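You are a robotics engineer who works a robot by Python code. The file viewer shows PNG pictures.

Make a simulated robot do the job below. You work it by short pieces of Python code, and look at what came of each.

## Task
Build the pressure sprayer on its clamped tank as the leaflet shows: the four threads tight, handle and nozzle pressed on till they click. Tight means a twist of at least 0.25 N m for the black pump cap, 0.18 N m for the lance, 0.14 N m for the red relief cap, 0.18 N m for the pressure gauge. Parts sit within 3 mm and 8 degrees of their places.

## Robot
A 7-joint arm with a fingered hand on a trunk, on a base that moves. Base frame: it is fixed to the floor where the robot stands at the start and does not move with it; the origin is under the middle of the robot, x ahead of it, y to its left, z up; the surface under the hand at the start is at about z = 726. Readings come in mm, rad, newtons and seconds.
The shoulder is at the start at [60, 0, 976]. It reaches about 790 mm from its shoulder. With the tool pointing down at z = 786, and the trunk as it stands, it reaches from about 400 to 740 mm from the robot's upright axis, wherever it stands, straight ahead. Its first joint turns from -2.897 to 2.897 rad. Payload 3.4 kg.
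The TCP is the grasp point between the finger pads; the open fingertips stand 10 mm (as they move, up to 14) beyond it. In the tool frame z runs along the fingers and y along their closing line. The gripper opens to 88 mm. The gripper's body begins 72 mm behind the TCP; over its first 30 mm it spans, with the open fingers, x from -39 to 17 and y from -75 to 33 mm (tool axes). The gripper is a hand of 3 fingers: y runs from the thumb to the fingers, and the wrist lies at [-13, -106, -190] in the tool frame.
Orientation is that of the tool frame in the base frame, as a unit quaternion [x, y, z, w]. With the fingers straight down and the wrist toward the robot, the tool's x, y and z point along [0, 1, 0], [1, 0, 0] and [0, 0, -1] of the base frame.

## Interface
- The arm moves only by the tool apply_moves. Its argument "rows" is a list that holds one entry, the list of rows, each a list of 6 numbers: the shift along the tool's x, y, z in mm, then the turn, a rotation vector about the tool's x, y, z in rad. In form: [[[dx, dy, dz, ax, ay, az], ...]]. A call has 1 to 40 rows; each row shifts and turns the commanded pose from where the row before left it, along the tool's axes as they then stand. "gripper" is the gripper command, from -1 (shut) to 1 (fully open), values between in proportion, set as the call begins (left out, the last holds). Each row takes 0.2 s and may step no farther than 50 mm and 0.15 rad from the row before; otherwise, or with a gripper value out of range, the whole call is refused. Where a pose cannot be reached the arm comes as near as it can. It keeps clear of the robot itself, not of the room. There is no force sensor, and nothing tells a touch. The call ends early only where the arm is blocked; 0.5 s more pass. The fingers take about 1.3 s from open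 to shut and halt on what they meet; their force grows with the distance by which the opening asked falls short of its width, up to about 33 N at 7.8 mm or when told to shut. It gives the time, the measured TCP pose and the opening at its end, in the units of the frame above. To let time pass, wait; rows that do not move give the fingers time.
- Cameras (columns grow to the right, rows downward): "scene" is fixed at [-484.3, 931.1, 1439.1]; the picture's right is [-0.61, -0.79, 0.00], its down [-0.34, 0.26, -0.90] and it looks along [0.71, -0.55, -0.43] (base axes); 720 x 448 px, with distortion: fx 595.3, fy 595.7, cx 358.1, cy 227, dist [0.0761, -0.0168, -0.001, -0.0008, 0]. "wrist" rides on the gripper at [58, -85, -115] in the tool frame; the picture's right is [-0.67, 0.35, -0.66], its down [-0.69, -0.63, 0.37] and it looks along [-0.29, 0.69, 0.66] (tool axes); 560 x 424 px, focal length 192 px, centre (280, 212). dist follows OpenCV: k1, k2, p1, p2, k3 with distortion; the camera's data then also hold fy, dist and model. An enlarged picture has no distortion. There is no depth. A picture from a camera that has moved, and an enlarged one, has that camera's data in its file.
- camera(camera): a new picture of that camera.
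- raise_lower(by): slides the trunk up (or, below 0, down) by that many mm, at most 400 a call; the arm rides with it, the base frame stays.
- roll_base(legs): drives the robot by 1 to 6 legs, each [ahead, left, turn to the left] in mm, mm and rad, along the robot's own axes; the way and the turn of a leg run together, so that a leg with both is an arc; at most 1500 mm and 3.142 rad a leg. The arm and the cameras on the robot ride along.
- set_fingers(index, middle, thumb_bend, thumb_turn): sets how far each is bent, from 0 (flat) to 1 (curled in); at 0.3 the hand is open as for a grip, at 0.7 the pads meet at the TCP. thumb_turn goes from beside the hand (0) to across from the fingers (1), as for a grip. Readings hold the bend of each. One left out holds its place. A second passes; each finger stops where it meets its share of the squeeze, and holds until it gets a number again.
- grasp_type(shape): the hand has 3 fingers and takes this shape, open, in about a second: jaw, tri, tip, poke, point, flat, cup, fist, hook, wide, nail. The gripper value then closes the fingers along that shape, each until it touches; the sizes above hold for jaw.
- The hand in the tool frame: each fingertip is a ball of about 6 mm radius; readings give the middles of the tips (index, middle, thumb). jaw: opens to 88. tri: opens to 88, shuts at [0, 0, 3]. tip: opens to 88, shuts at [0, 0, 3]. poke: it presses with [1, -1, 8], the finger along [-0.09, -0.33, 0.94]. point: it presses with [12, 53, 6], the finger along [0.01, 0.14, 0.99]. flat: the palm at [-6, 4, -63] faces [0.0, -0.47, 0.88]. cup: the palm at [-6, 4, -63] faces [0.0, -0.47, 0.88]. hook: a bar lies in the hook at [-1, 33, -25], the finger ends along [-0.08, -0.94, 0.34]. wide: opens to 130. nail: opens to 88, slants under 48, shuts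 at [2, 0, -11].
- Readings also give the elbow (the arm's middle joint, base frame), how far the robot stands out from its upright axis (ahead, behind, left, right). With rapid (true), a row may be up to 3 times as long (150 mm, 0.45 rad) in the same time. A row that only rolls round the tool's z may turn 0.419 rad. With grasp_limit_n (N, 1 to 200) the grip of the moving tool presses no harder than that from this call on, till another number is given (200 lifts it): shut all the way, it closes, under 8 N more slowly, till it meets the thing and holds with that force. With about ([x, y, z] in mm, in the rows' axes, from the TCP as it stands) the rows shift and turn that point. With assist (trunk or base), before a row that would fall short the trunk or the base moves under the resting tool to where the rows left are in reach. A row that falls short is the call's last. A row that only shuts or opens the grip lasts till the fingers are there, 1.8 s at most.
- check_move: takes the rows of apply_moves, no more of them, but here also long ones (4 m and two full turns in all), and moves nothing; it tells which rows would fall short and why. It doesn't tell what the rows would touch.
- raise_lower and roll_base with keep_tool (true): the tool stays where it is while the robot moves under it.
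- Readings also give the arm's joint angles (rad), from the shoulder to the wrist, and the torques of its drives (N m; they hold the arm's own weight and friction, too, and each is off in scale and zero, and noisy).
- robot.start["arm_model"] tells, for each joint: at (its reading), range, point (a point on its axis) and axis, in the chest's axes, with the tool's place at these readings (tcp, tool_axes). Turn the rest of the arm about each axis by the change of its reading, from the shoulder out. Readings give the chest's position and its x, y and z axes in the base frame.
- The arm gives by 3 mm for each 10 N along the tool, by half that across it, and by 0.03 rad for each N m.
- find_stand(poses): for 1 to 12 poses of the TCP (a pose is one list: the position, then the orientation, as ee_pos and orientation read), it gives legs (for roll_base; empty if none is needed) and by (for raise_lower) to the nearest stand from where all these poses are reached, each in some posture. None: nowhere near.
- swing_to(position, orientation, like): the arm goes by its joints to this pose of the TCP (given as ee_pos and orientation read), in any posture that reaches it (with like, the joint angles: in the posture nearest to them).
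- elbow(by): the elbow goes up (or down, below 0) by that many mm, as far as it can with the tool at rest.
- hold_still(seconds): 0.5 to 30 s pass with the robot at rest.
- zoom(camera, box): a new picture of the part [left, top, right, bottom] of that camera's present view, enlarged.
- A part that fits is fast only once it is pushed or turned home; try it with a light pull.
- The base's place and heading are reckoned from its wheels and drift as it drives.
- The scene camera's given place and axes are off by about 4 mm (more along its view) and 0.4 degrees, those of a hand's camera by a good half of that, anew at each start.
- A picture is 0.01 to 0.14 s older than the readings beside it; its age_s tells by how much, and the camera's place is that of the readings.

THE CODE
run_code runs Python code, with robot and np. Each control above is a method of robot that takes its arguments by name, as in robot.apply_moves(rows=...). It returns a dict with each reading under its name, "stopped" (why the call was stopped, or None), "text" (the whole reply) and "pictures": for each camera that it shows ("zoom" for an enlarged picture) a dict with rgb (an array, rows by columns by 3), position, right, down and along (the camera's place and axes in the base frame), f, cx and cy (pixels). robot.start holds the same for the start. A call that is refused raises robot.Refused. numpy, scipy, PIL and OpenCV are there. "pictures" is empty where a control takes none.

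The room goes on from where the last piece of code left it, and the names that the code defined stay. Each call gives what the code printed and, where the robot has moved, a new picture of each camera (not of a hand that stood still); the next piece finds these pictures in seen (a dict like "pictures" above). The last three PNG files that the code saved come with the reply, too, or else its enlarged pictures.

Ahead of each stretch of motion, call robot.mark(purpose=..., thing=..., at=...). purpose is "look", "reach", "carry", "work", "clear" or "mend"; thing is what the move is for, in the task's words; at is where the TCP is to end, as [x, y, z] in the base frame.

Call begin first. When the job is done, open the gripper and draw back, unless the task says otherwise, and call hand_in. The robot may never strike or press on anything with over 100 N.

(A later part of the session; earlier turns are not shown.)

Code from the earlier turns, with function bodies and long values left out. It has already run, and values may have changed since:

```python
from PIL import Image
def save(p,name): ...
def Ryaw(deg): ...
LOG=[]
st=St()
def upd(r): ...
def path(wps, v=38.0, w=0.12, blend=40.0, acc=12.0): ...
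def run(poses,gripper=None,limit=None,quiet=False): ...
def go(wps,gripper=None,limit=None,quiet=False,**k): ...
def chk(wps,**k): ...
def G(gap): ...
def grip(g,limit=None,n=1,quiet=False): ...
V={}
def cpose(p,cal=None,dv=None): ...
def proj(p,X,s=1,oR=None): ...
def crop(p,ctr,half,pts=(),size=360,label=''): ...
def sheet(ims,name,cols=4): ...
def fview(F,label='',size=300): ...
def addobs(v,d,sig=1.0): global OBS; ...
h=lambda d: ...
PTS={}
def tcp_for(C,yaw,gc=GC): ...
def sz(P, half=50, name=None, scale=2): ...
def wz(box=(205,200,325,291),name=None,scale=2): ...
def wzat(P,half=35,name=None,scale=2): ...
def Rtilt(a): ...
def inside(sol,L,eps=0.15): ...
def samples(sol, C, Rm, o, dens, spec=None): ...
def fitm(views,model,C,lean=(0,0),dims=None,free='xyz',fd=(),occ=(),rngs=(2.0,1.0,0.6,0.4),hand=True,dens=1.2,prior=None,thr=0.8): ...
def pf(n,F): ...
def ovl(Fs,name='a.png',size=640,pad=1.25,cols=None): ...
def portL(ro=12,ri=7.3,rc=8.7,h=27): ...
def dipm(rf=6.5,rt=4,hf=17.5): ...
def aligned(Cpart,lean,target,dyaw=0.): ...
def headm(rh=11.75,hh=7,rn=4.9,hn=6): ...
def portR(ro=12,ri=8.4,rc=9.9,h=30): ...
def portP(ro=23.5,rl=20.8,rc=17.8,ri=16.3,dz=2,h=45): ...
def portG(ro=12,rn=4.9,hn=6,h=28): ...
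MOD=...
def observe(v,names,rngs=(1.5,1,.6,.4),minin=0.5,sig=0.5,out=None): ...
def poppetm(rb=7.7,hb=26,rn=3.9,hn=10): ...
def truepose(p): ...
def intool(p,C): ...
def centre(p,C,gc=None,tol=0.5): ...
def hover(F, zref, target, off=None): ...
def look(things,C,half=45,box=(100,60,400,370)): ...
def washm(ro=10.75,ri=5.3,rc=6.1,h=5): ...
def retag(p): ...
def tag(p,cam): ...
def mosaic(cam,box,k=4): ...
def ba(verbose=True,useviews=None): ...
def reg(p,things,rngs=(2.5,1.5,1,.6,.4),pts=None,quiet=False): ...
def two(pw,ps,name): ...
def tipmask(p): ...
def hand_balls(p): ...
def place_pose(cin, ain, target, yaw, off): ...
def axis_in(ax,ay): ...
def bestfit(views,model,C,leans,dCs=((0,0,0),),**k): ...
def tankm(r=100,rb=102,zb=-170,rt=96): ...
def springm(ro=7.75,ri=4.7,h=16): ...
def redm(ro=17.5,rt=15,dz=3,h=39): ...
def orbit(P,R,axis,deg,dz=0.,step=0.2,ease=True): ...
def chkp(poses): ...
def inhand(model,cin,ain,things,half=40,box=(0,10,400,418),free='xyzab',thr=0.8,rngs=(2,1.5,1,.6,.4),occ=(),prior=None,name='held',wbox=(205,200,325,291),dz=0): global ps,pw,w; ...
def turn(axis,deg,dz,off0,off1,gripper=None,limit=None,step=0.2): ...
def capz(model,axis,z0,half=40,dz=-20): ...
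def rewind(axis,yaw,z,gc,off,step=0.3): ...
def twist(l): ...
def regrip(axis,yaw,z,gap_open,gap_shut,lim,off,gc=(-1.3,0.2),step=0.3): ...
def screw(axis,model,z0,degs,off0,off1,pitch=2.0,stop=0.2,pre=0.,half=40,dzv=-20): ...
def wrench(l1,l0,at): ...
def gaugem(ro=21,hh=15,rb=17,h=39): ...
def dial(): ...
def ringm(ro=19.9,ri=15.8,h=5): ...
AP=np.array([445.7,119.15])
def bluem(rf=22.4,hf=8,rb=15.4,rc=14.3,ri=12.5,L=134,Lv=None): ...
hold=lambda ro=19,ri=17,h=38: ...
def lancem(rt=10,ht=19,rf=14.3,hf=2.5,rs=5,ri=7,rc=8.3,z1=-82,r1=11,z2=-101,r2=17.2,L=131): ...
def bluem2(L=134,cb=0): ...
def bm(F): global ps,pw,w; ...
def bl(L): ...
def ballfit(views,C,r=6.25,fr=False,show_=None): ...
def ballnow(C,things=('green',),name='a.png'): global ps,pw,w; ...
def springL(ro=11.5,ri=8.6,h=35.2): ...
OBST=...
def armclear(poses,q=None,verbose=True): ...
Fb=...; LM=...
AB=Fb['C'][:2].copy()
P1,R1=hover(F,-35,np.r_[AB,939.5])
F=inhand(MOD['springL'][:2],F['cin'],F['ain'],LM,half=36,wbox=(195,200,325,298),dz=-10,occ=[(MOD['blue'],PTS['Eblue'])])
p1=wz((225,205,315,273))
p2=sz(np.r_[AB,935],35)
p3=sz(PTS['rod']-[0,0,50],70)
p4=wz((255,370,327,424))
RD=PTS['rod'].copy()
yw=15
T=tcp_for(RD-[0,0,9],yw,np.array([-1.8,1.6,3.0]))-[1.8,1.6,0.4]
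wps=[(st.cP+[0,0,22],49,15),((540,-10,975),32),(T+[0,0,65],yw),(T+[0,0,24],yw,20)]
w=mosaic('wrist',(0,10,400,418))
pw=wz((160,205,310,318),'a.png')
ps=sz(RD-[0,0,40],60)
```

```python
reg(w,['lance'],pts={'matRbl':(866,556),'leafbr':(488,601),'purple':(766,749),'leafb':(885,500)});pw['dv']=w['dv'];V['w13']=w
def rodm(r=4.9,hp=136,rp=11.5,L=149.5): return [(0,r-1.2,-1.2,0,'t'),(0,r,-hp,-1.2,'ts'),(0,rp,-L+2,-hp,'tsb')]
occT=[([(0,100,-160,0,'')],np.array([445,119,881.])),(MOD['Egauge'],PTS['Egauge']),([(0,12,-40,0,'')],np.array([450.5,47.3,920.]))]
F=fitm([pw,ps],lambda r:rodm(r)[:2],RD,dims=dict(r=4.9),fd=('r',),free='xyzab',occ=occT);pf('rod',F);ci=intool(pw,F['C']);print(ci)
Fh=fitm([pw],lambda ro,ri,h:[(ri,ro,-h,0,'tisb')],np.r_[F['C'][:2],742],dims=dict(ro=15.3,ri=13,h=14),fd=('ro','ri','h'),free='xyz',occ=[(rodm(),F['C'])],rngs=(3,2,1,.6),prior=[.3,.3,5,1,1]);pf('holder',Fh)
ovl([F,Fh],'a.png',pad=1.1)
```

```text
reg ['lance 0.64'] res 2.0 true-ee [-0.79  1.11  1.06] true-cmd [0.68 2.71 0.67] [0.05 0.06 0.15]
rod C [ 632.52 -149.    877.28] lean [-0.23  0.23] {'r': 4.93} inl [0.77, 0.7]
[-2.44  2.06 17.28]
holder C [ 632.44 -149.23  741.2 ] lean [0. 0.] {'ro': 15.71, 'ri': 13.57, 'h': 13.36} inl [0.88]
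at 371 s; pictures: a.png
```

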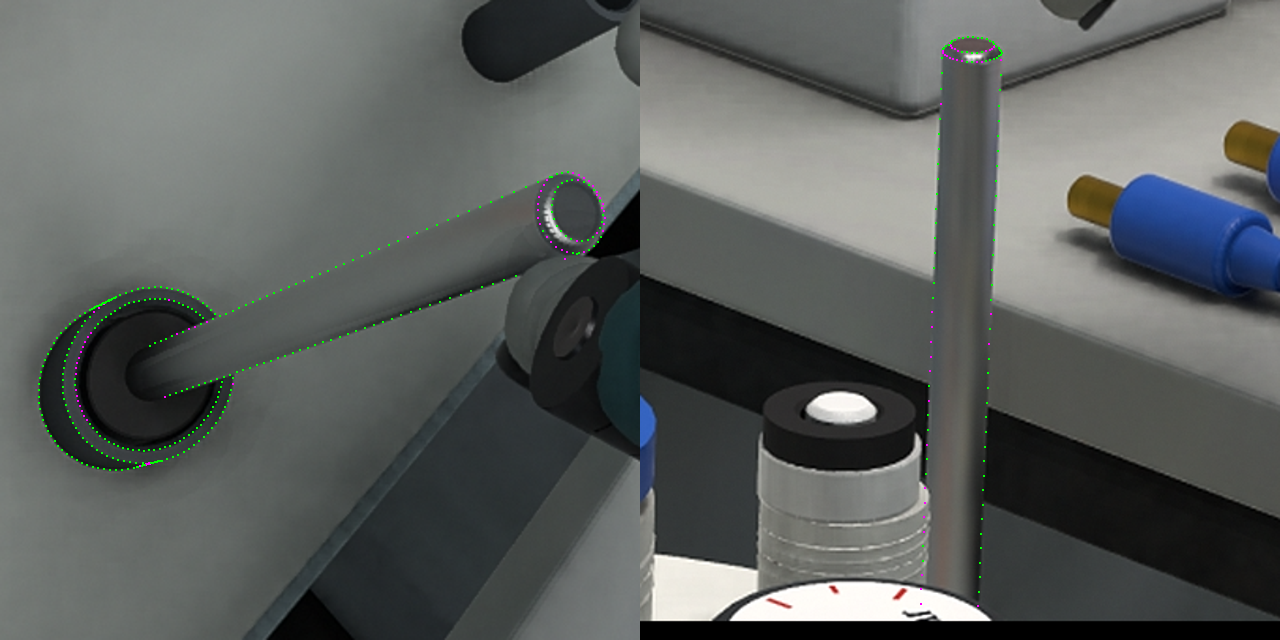

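```python
d=st.cR@(ci-np.array([-1.8,1.8,-9.0]))
go([(st.cP+d,yw,10)],quiet=True)
grip(G(2.6),limit=12)
robot.mark(purpose='carry',thing='piston rod',at=[446,118.8,1000])
go([(st.cP+[0,0,24],yw,6)])
MOD['rod']=rodm(4.95)
F=inhand(MOD['rod'][:2],(-1.8,1.8,-9),(0,0,-1),['lance'],half=70,wbox=(165,200,315,313),dz=-55,occ=occT);ovl([F],'a.png',pad=1.3)
```

```text
t=374.7 P [ 632.2 -150.3  866.6] yaw 15.3 lean [ 0.34 -0.12] | cmd-P [-2.55 -0.15  1.01] rot [-0.12 -0.34 -0.27] | gap 5.0 stopped None
    q [-2.05 -0.72 -2.16  1.45 -0.29  0.7  -0.51] tq [0.06, 6.86, 3.35, -4.73, 0.16, -0.58, 0.03] chest [59.2, 0.8, 930.0] tips [[5.2, 5.9, 2.6], [-8.7, 5.0, 2.7], [0.3, -8.8, 1.9]]
 t=376.4 P [ 631.2 -149.1  890.7] yaw 15.3 lean [ 0.34 -0.12] | cmd-P [-1.55 -1.35  0.91] rot [-0.12 -0.34 -0.27] | gap 3.6 stopped None
    q [-2.05 -0.69 -2.14  1.4  -0.28  0.77 -0.49] tq [0.13, 6.85, 3.34, -5.28, 0.15, -0.58, 0.04] chest [59.1, 0.8, 930.0] tips [[5.2, 5.9, 2.6], [-8.6, 5.2, 2.7], [-0.2, -9.6, 4.3]]
reg ['lance 0.62'] res 0.2 true-ee [0.49 0.74 1.77] true-cmd [2.05 2.09 0.86] [0.16 0.13 0.2 ]
held C [ 632.78 -149.68  900.99] lean [-0.4   0.97] {} inl [0.75, 0.67]
   in tool [-1.53  0.69 -8.52] [ 1.23 -0.22]
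at 376 s; pictures: scene, wrist, a.png
```

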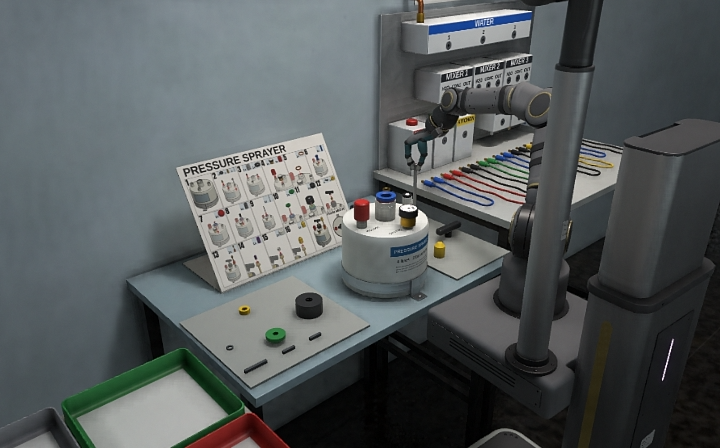

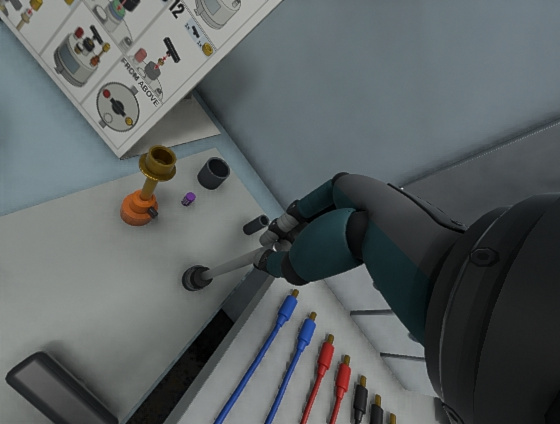

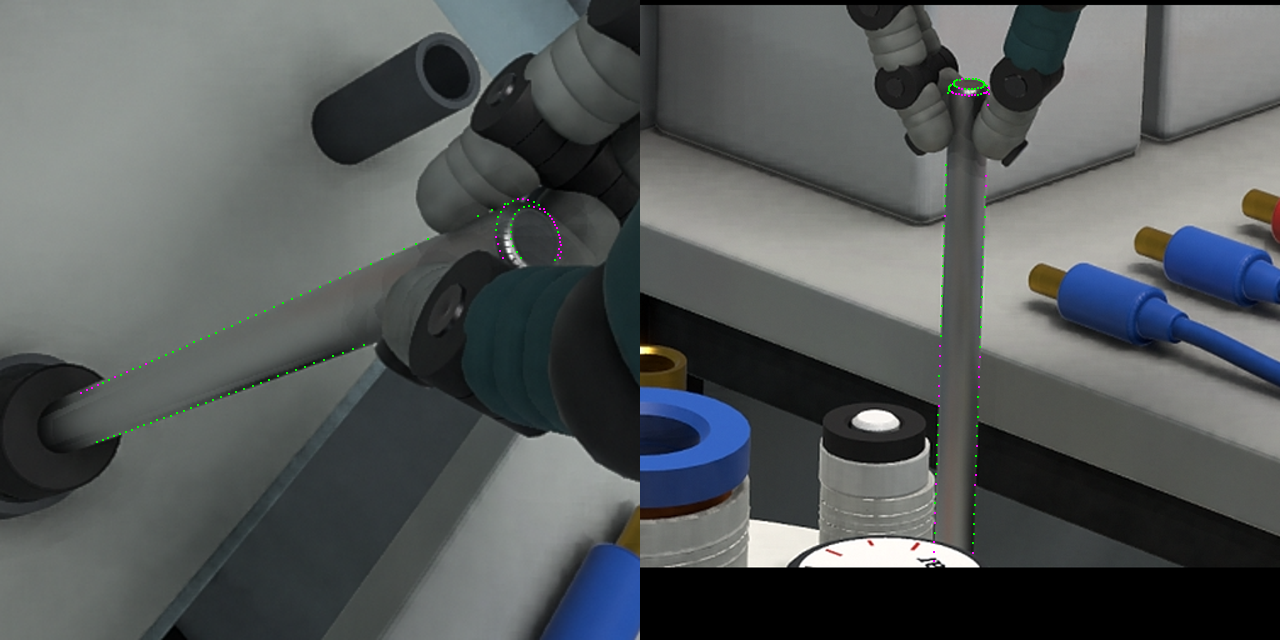

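```python
cin=F['cin'].copy();ain=F['ain']*0.5+np.array([0,0,-.5])
H,RH=place_pose(cin,ain,np.r_[AB,937+7+150],49,np.array([2.2,0.8,0.8]));print(H)
wps=[((600,-135,1010),22,28),((500,-10,1110),38,30),(H+[0,0,22],RH,26),(H,RH,8)]
armclear(path(wps,acc=7));chk(wps,acc=7)
go(wps,acc=7)
F=inhand(MOD['rod'],cin,ain,LM,half=100,wbox=(160,200,310,313),dz=-80)
F2=fitm([pw,ps],lambda hp,rp,L:rodm(4.95,hp,rp,L),F['C'],lean=F['lean'],dims=dict(hp=136,rp=11.5,L=149.5),fd=('hp','rp','L'),free='xyzab',rngs=(3,2,1,.6,.4));pf('rod',F2)
print('bottom',F2['C']-149.5*F2['R'][:,2]);ovl([F2],'a.png',size=800,pad=1.15);pz=sz(np.r_[AB,945],30,'b.png')
```

```text
[ 441.9   118.57 1084.7 ]
{'red': (205, 21, 18), 'gauge': (208, 21, 19), 'pump': (197, 21, 19), 'lanceport': (174, 0, 17), 'tank': (181, 0, 17), 'lance': (130, 0, 18)} q [-1.17 -0.42 -0.73  1.67  0.    1.2  -0.45]
22 every row is in reach
fingertips at the last pose, as now bent (base frame): [[444.0, 127.0, 1083.0], [454.0, 117.0, 1083.0], [438.0, 111.0, 1083.0]]
 t=381.4 P [ 444.1  119.4 1086.6] yaw 49.1 lean [ 0.46 -0.41] | cmd-P [-2.2  -0.83 -1.9 ] rot [-0.09  0.08 -0.14] | gap 2.8 stopped None
    q [-1.14 -0.39 -0.73  1.66  0.04  1.2  -0.48] tq [0.13, -0.54, 1.33, -5.26, 0.21, -0.73, 0.0] chest [58.8, 1.2, 930.0] tips [[4.9, 5.6, 3.7], [-8.6, 5.2, 2.7], [-0.2, -10.0, 2.4]]
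reg ['Ered 0.39', 'Egauge 0.89', 'cap 0.60', 'green 0.69'] res 0.5 true-ee [-0.1   0.82 -0.61] true-cmd [2.1  1.65 1.29] [ 0.16 -0.05  0.28]
held C [ 446.75  119.47 1093.19] lean [1.38 0.12] {} inl [0.62, 0.2]
   in tool [-2.49  1.23 -7.23] [-0.28  1.04]
rod C [ 445.04  118.87 1095.09] lean [2.73 0.43] {'hp': 135.77, 'rp': 11.46, 'L': 150.49} inl [0.8, 0.58]
bottom [437.91 117.75 945.76]
at 381 s; pictures: scene, wrist, a.png, b.png
```

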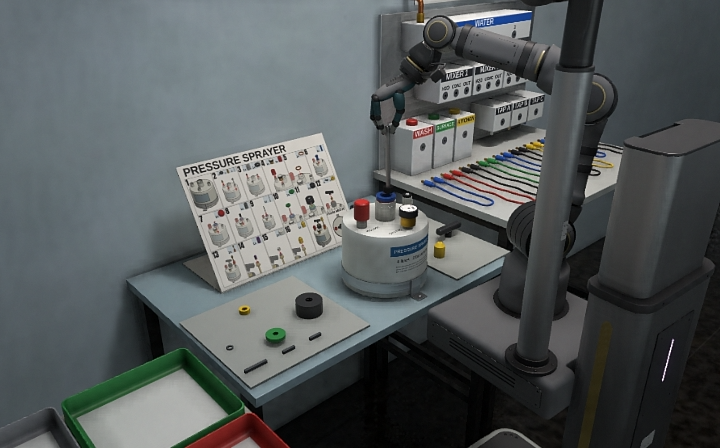

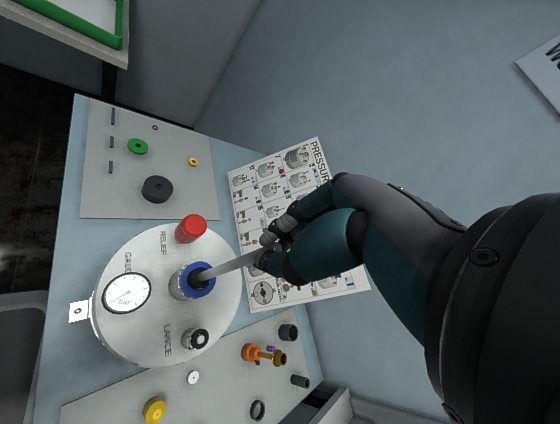

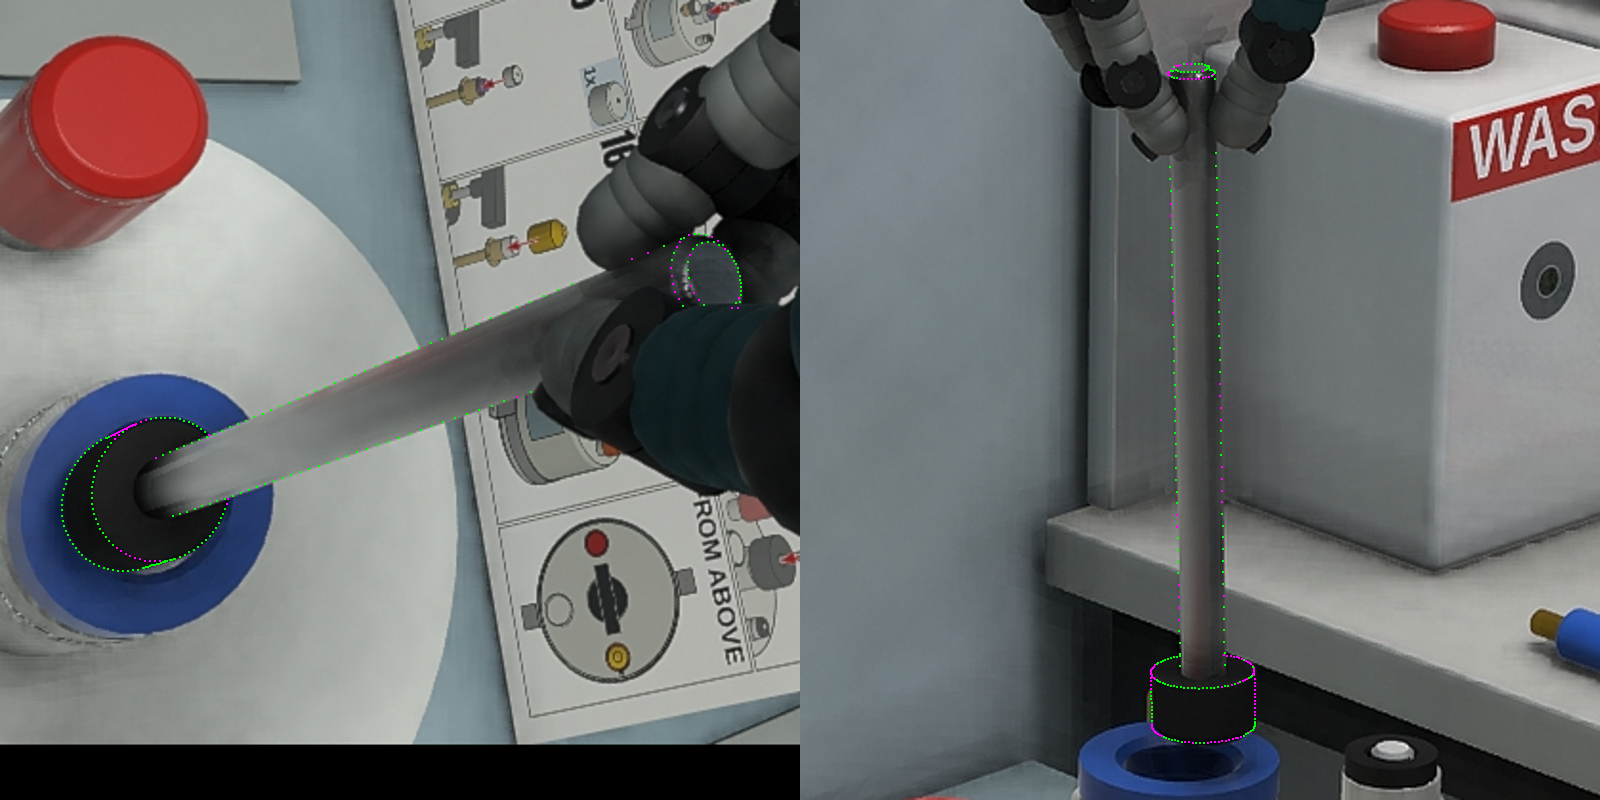

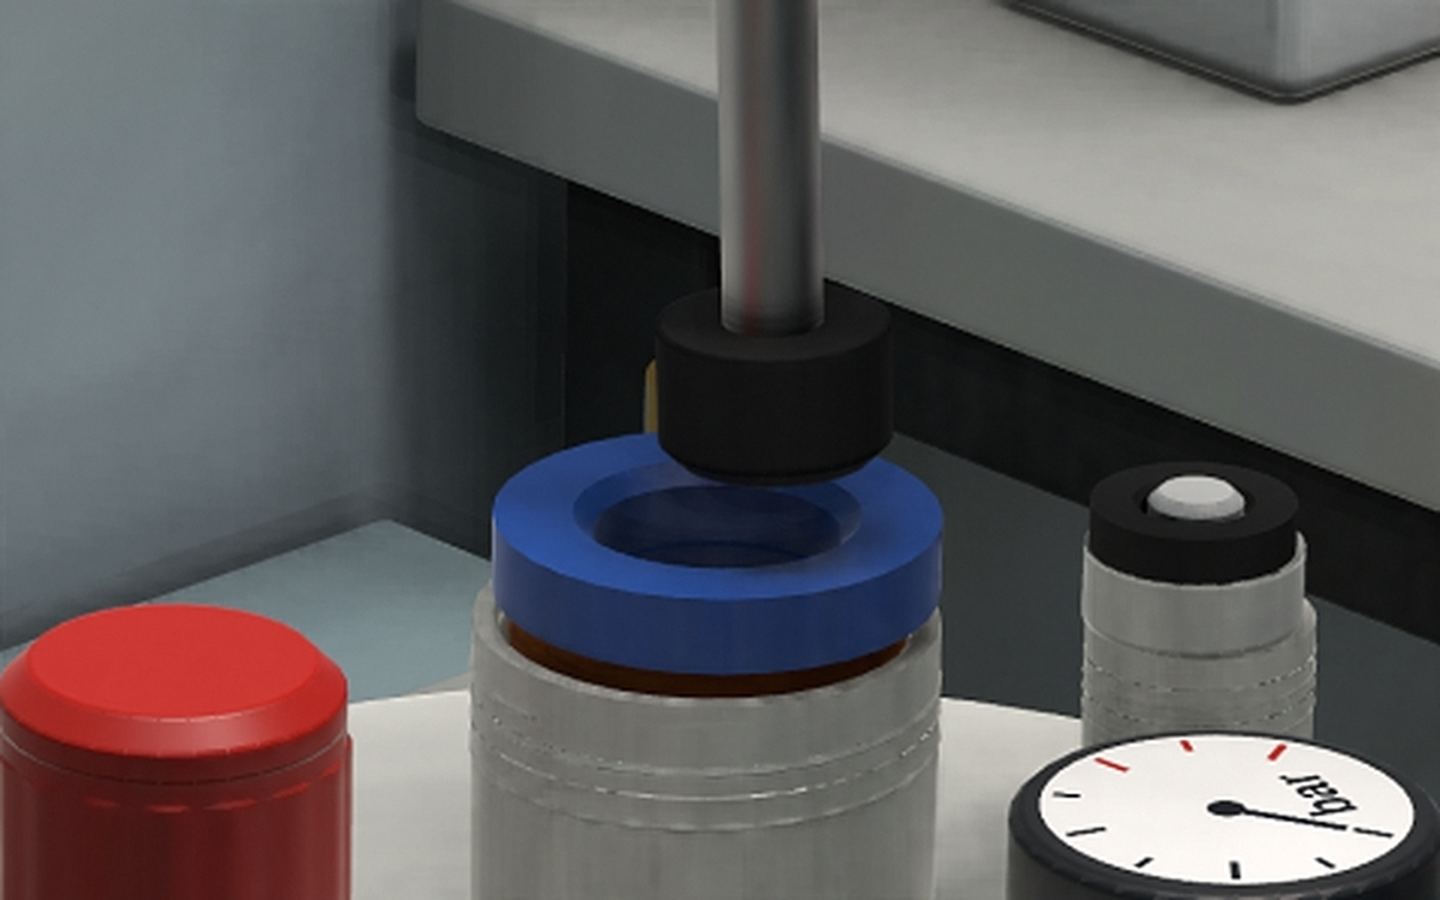

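```python
MOD['rod']=rodm(4.95,135.8,11.5,150.3)
def rm(F,model=None,occ=(),zc=1010,half=100,leans=None):
    global w,pw,ps
    w=mosaic('wrist',(0,10,400,418));reg(w,LM,quiet=True);pw=wz((160,200,310,313));pw['dv']=w['dv'];ps=sz(np.r_[AP,zc],half)
    P,R=truepose(pw);l=np.array(F['lean'])
    Fn=bestfit([pw,ps],model or MOD['rod'],P+R@F['cin'],leans or [l,(0,0),(1.5,-1.3),(-1.5,1.3),(1.3,1.5),(-1.3,-1.5)],rngs=(3,2,1.5,1,.6,.4),occ=occ);Fn['cin']=intool(pw,Fn['C']);Fn['B']=Fn['C']-150.3*Fn['R'][:,2];pf('rod',Fn);print('   bottom',Fn['B'],'in tool',Fn['cin'],'t',st.r['time'])
    return Fn
F2['cin']=intool(pw,F2['C']);F=F2
upd(robot.hold_still(seconds=0.8));F=rm(F)
ovl([F],'a.png',size=800,pad=1.15)
```

```text
rod C [ 445.07  119.03 1095.04] lean [1.25 1.33] {} inl [0.86, 0.58]
   bottom [441.78 115.54 944.81] in tool [-1.34 -0.24 -9.08] t 382.2
at 382 s; pictures: scene, wrist, a.png
```

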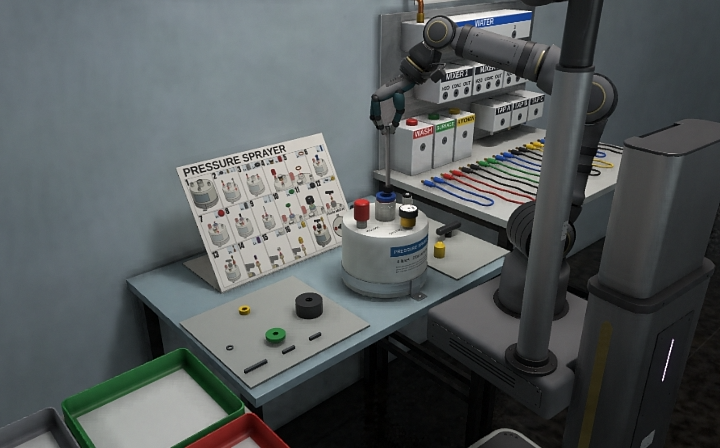

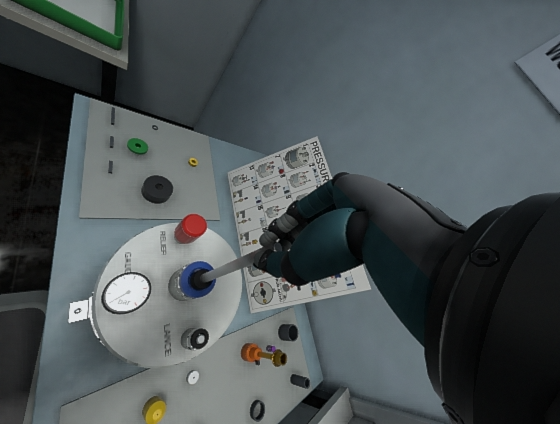

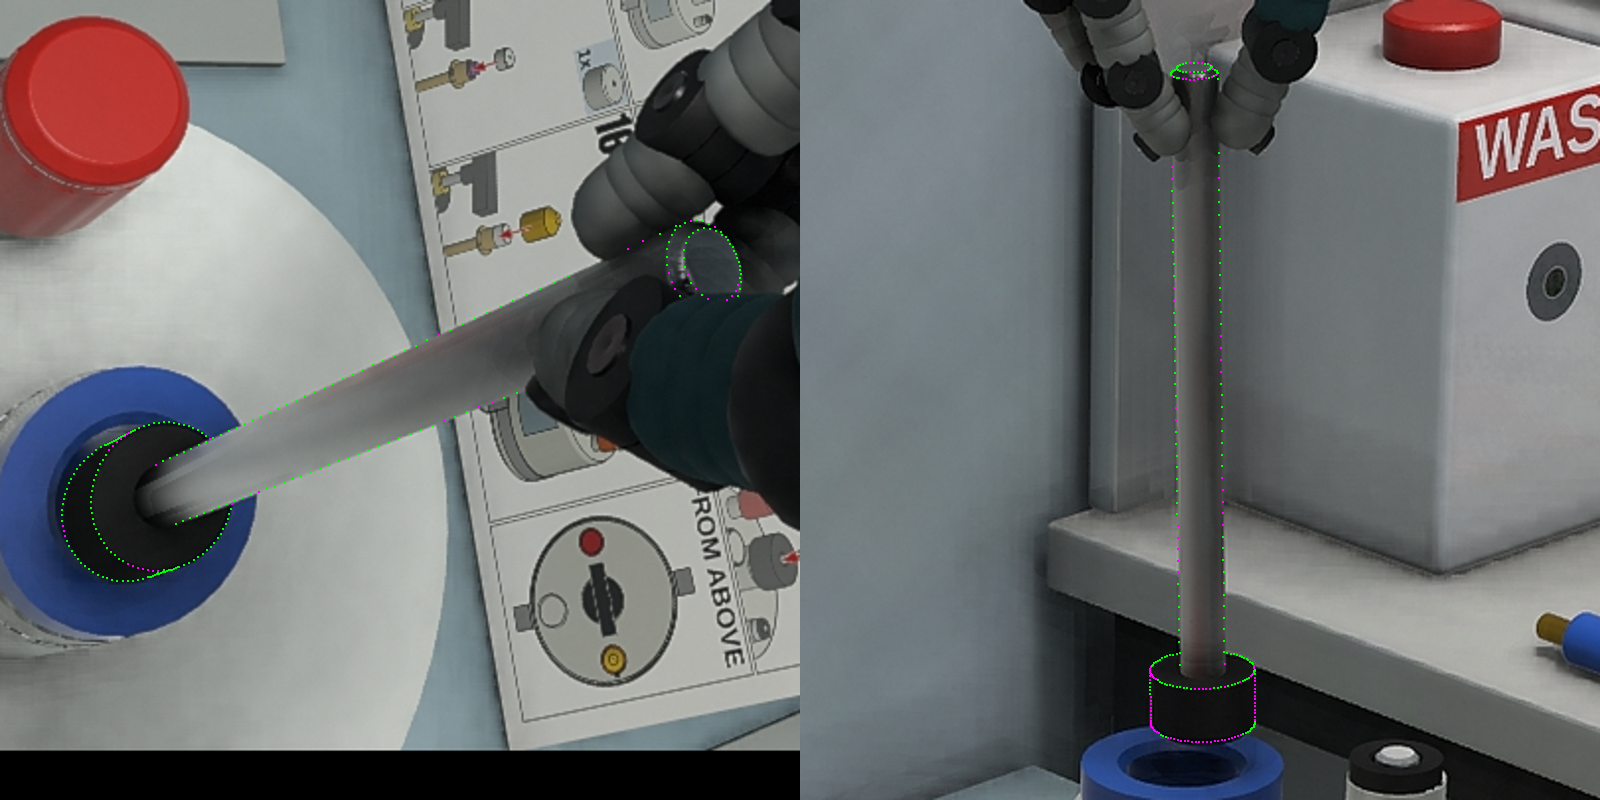

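```python
P1,R1=aligned(F['B'],F['lean'],np.r_[AB,939.6])
go([(P1,R1,3)],quiet=True)
F['lean']=np.zeros(2);F=rm(F)
e=AB-F['B'][:2];print(e)
ovl([F],'a.png',size=800,pad=1.15)
```

```text
rod C [ 446.2   118.95 1089.78] lean [0.36 0.19] {} inl [0.84, 0.48]
   bottom [445.27 118.47 939.48] in tool [-1.22 -0.29 -9.61] t 383.8
[0.52 0.37]
at 384 s; pictures: scene, wrist, a.png
```

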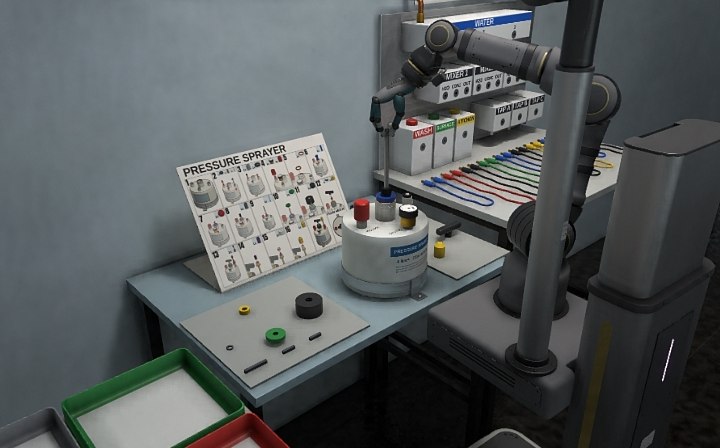

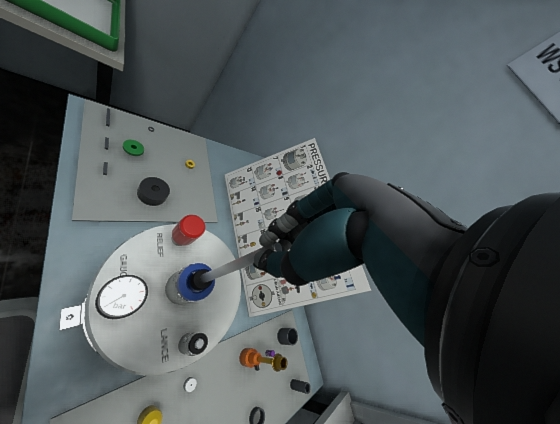

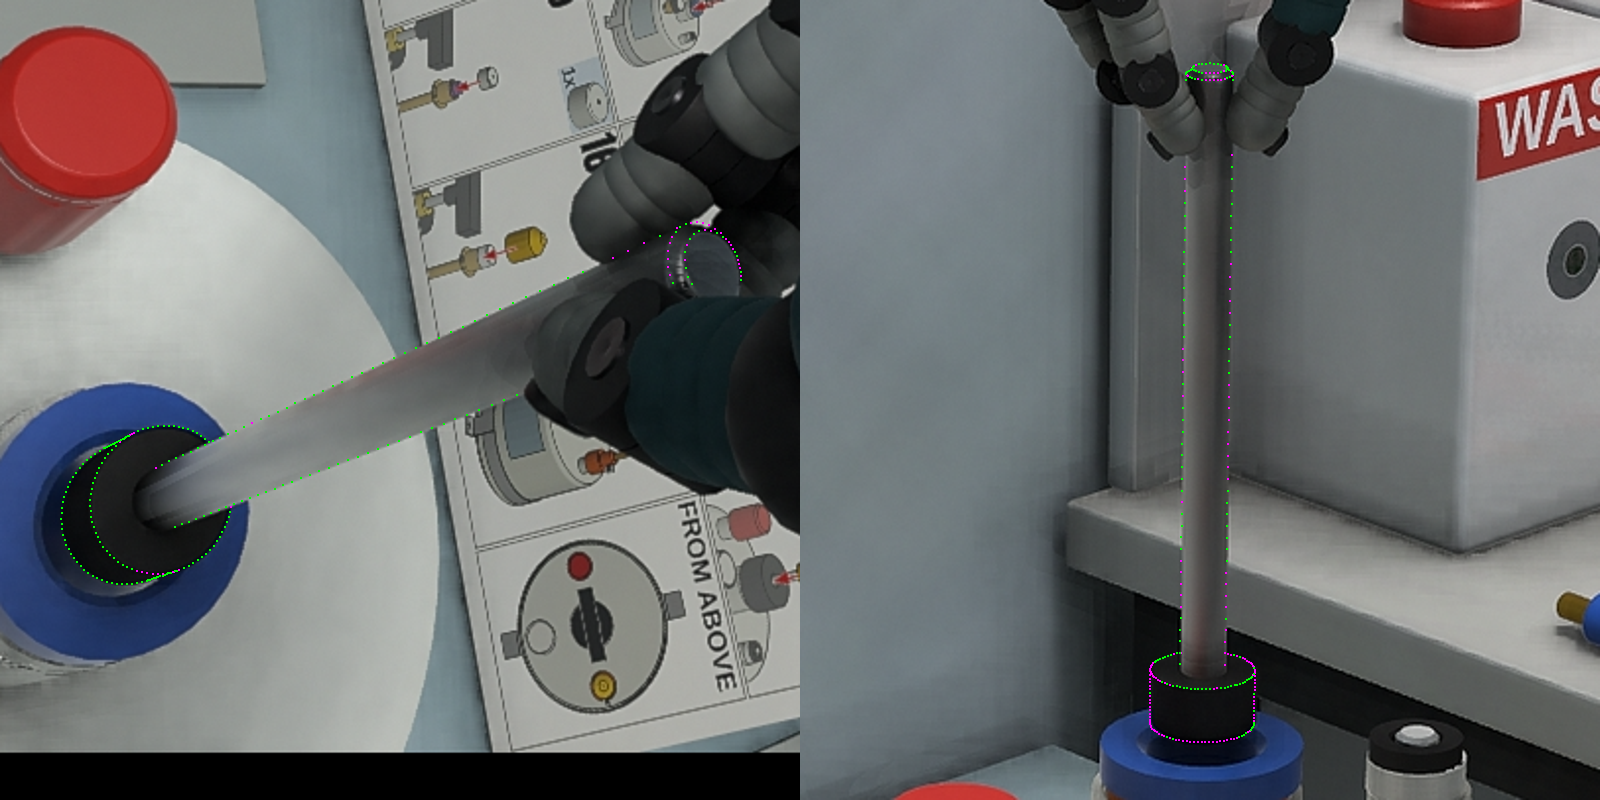

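```python
l0=LOG[-1]
run([(st.cP+[0.3,0.25,-4],st.cR),(st.cP+[0.3,0.25,-9],st.cR)],quiet=True)
occB=[(MOD['blue'],PTS['Eblue'])]
F=rm(F,occ=occB,leans=[(0,0),(1,-1),(-1,1)])
if F['B'][2]<932:
    go([(st.cP+np.r_[AB-F['C'][:2],850-F['B'][2]],st.cR,12)])
    print(wrench(LOG[-1],l0,st.P)[0])
    F=rm(F,model=[(0,3.75,-1.2,0,'t'),(0,4.95,-70,-1.2,'ts')],occ=occB,zc=970,half=50,leans=[(0,0)])
ovl([F],'a.png',size=700,pad=1.5)
```

```text
rod C [ 446.31  119.07 1080.8 ] lean [0.12 0.48] {} inl [0.88, 0.7]
   bottom [446.   117.82 930.51] in tool [-1.18 -0.53 -9.17] t 385.3
 t=387.6 P [444.8 118.6 992.9] yaw 49.1 lean [-0.6  -1.61] | cmd-P [-2.18  0.03 -2.92] rot [ 0.04 -0.11 -0.13] | gap 3.4 stopped None
    q [-1.12 -0.48 -0.76  2.02  0.01  0.89 -0.55] tq [-0.07, 0.67, 1.33, -4.2, 0.08, -0.37, -0.02] chest [57.8, 0.1, 930.7] tips [[4.1, 5.5, 2.7], [-8.6, 5.2, 2.7], [-0.1, -10.2, 1.6]]
[-3.53  0.28 -4.22  0.06 -0.75 -0.42]
rod C [ 446.06  118.42 1001.71] lean [ 0.59 -0.09] {} inl [0.88, 0.84]
   bottom [444.51 118.66 851.42] in tool [ -1.4   -0.57 -10.23] t 387.6
at 388 s; pictures: scene, wrist, a.png
```

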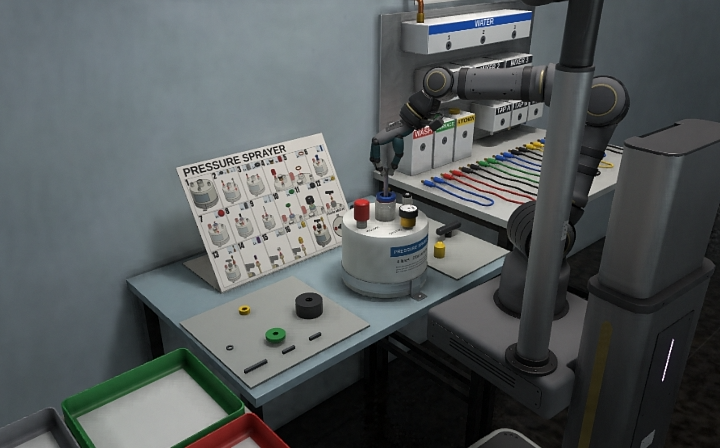

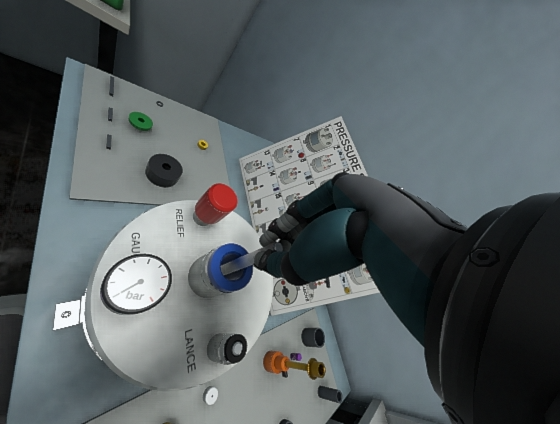

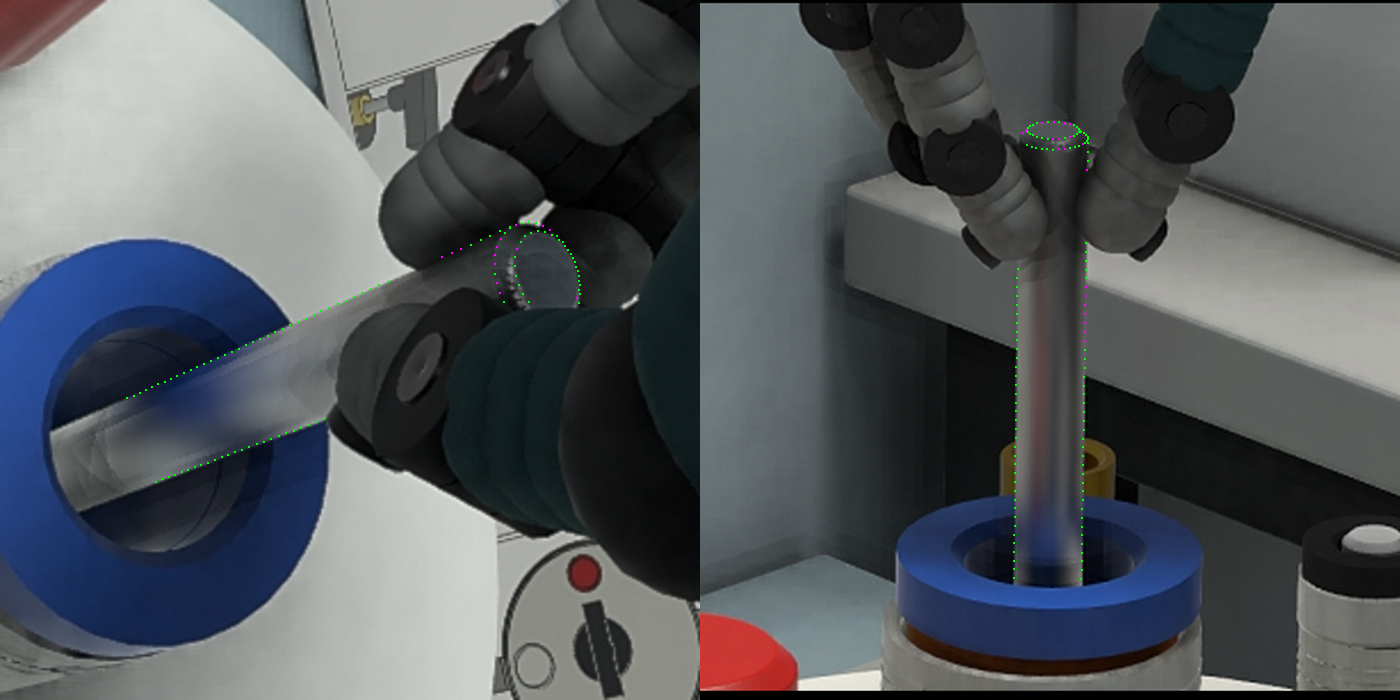

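```python
robot.mark(purpose='clear',thing='piston rod',at=st.cP.tolist())
grip(G(26),limit=10)
RTOP=[(0,3.75,-1.2,0,'t'),(0,4.95,-70,-1.2,'ts')]
w=mosaic('wrist',(0,10,400,418));reg(w,LM+['Eblue']);pw=wz((190,200,320,298));pw['dv']=w['dv'];ps=sz(np.r_[AP,970],50)
F=bestfit([pw,ps],RTOP,np.r_[AB,1001.7],[(0,0)],dCs=[(0,0,0),(4,0,0),(-4,0,0),(0,4,0),(0,-4,0)],rngs=(4,3,2,1,.6,.4),occ=occB);pf('rod',F);ovl([F],'a.png',size=700,pad=1.5)
pg=wzat(PTS['green'],20);pg['dv']=w['dv'];sg=sz(PTS['green']-[0,0,8],28);sheet([Image.fromarray(p['rgb']).resize((720,480)) for p in (pg,sg)],'b.png',2)
```

```text
t=388.9 P [445.3 119.6 992. ] yaw 49.1 lean [-0.6  -1.61] | cmd-P [-2.68 -0.97 -2.02] rot [ 0.04 -0.11 -0.13] | gap 24.7 stopped None
    q [-1.12 -0.48 -0.76  2.02  0.01  0.89 -0.55] tq [0.13, -0.06, 1.73, -5.51, 0.17, -0.52, 0.02] chest [57.9, 0.2, 930.6] tips [[4.7, 19.2, 4.4], [-9.4, 18.4, 2.6], [-0.5, -20.0, 3.1]]
reg ['Ered 0.60', 'Egauge 0.97', 'cap 0.61', 'green 0.63', 'Eblue 0.67'] res 2.7 true-ee [ 0.21  0.54 -0.84] true-cmd [2.89 1.51 1.18] [-0.1   0.17  0.29]
rod C [ 444.71  118.76 1002.04] lean [0.13 0.07] {} inl [0.79, 0.9]
at 389 s; pictures: scene, wrist, a.png, b.png
```

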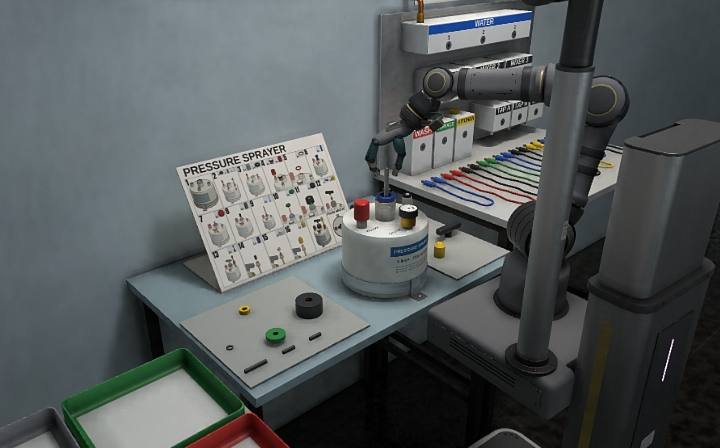

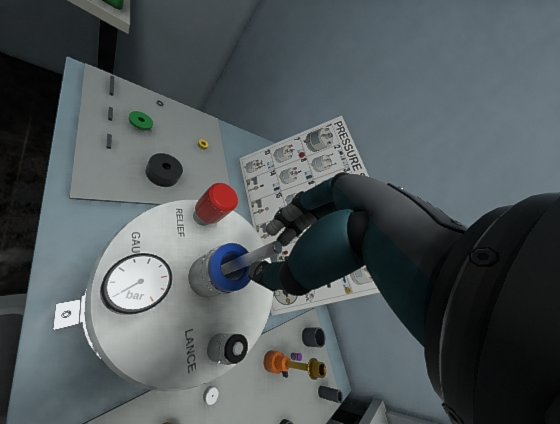

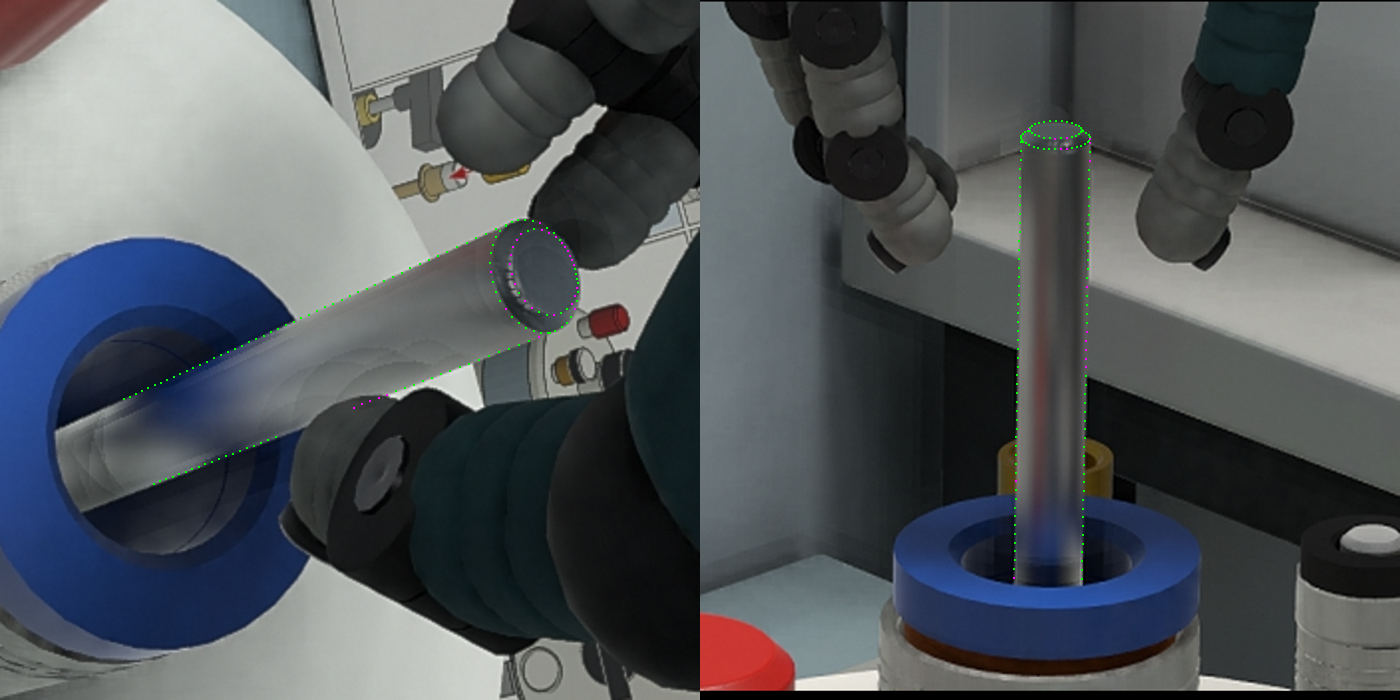

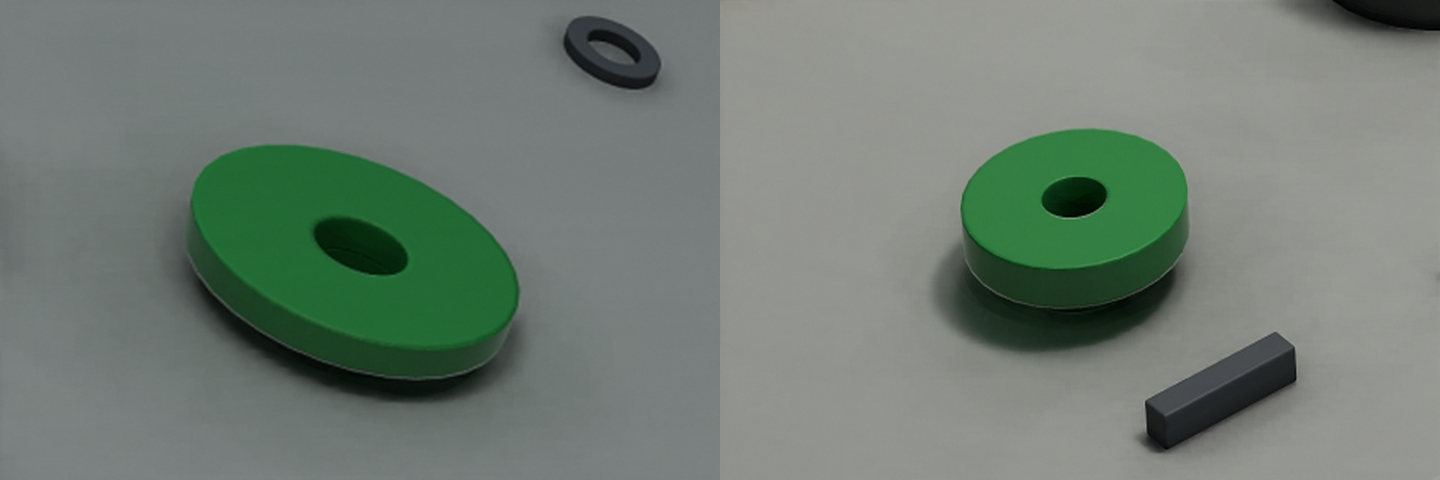

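```python
PTS['Erod']=F['C'].copy();MOD['Erod']=RTOP;OBST['rod']=(445.3,118.9,6,1002)
GR=PTS['green'].copy();yw=49
T=tcp_for(GR-[0,0,3.5],yw,np.array([-1.3,0.3,3.0]))-[0.6,1.2,0.8]
wps=[(st.cP+[0,0,40],49,15),((415,260,1010),49),(T+[0,0,80],yw),(T+[0,0,19],yw,20)]
armclear(path(wps,blend=[12,40,40])+[(T,Ryaw(yw))]);chk(wps)
robot.mark(purpose='reach',thing='green guide',at=T.tolist())
pp=path(wps,blend=[12,40,40]);print([p.round() for p,r in pp[:7]])
run(pp,gripper=G(54))
w=mosaic('wrist',(0,10,400,418));reg(w,['green','cap','yellow'])
pw=wz((195,195,335,301));pw['dv']=w['dv'];ps=sz(GR-[0,0,6],32)
def greenm(ro=19.9,ri=5.8,h=8): return [(ri,ro,-h,0,'tisb')]
F=fitm([pw,ps],greenm,GR,dims=dict(ro=19.9,ri=5.8,h=8),fd=('ro','ri','h'),free='xyz');pf('green',F);ci=intool(pw,F['C']);print(ci);ovl([F],'a.png',pad=1.5)
```

```text
{'red': (111, 8, 19), 'gauge': (122, 0, 19), 'pump': (109, 0, 19), 'lanceport': (132, 0, 19), 'tank': (129, 19, 12), 'lance': (290, 0, 16), 'rod': (50, 0, 19)} q [-1.24  0.61 -0.22  1.76 -0.14  0.16  0.37]
19 every row is in reach
fingertips at the last pose, as now bent (base frame): [[393.0, 471.0, 759.0], [404.0, 462.0, 760.0], [372.0, 438.0, 760.0]]
[array([443., 119., 998.]), array([ 443.,  119., 1013.]), array([ 442.,  120., 1025.]), array([ 440.,  135., 1028.]), array([ 434.,  164., 1024.]), array([ 427.,  201., 1018.]), array([ 420.,  237., 1012.])]
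 t=393.2 P [384.5 452.5 761.4] yaw 49.3 lean [0.15 0.07] | cmd-P [-0.31  0.54 -0.71] rot [ 0.07 -0.15 -0.25] | gap 53.9 stopped None
    q [-1.3   0.57 -0.3   1.75  0.09  0.21  0.16] tq [0.55, -6.44, -0.93, -4.56, 0.0, -0.75, 0.0] chest [59.4, 1.3, 929.6] tips [[4.8, 33.0, 4.4], [-8.6, 32.5, 2.1], [-0.7, -32.6, 2.5]]
reg ['green 0.74', 'cap 0.83', 'yellow 0.00'] res 0.2 true-ee [0.92 0.67 0.48] true-cmd [1.23 0.13 1.19] [-0.16  0.14  0.22]
green C [385.77 453.72 743.4 ] lean [0. 0.] {'ro': 19.74, 'ri': 5.7, 'h': 8.43} inl [0.88, 0.7]
[ 0.09  0.72 18.48]
at 393 s; pictures: scene, wrist, a.png
```

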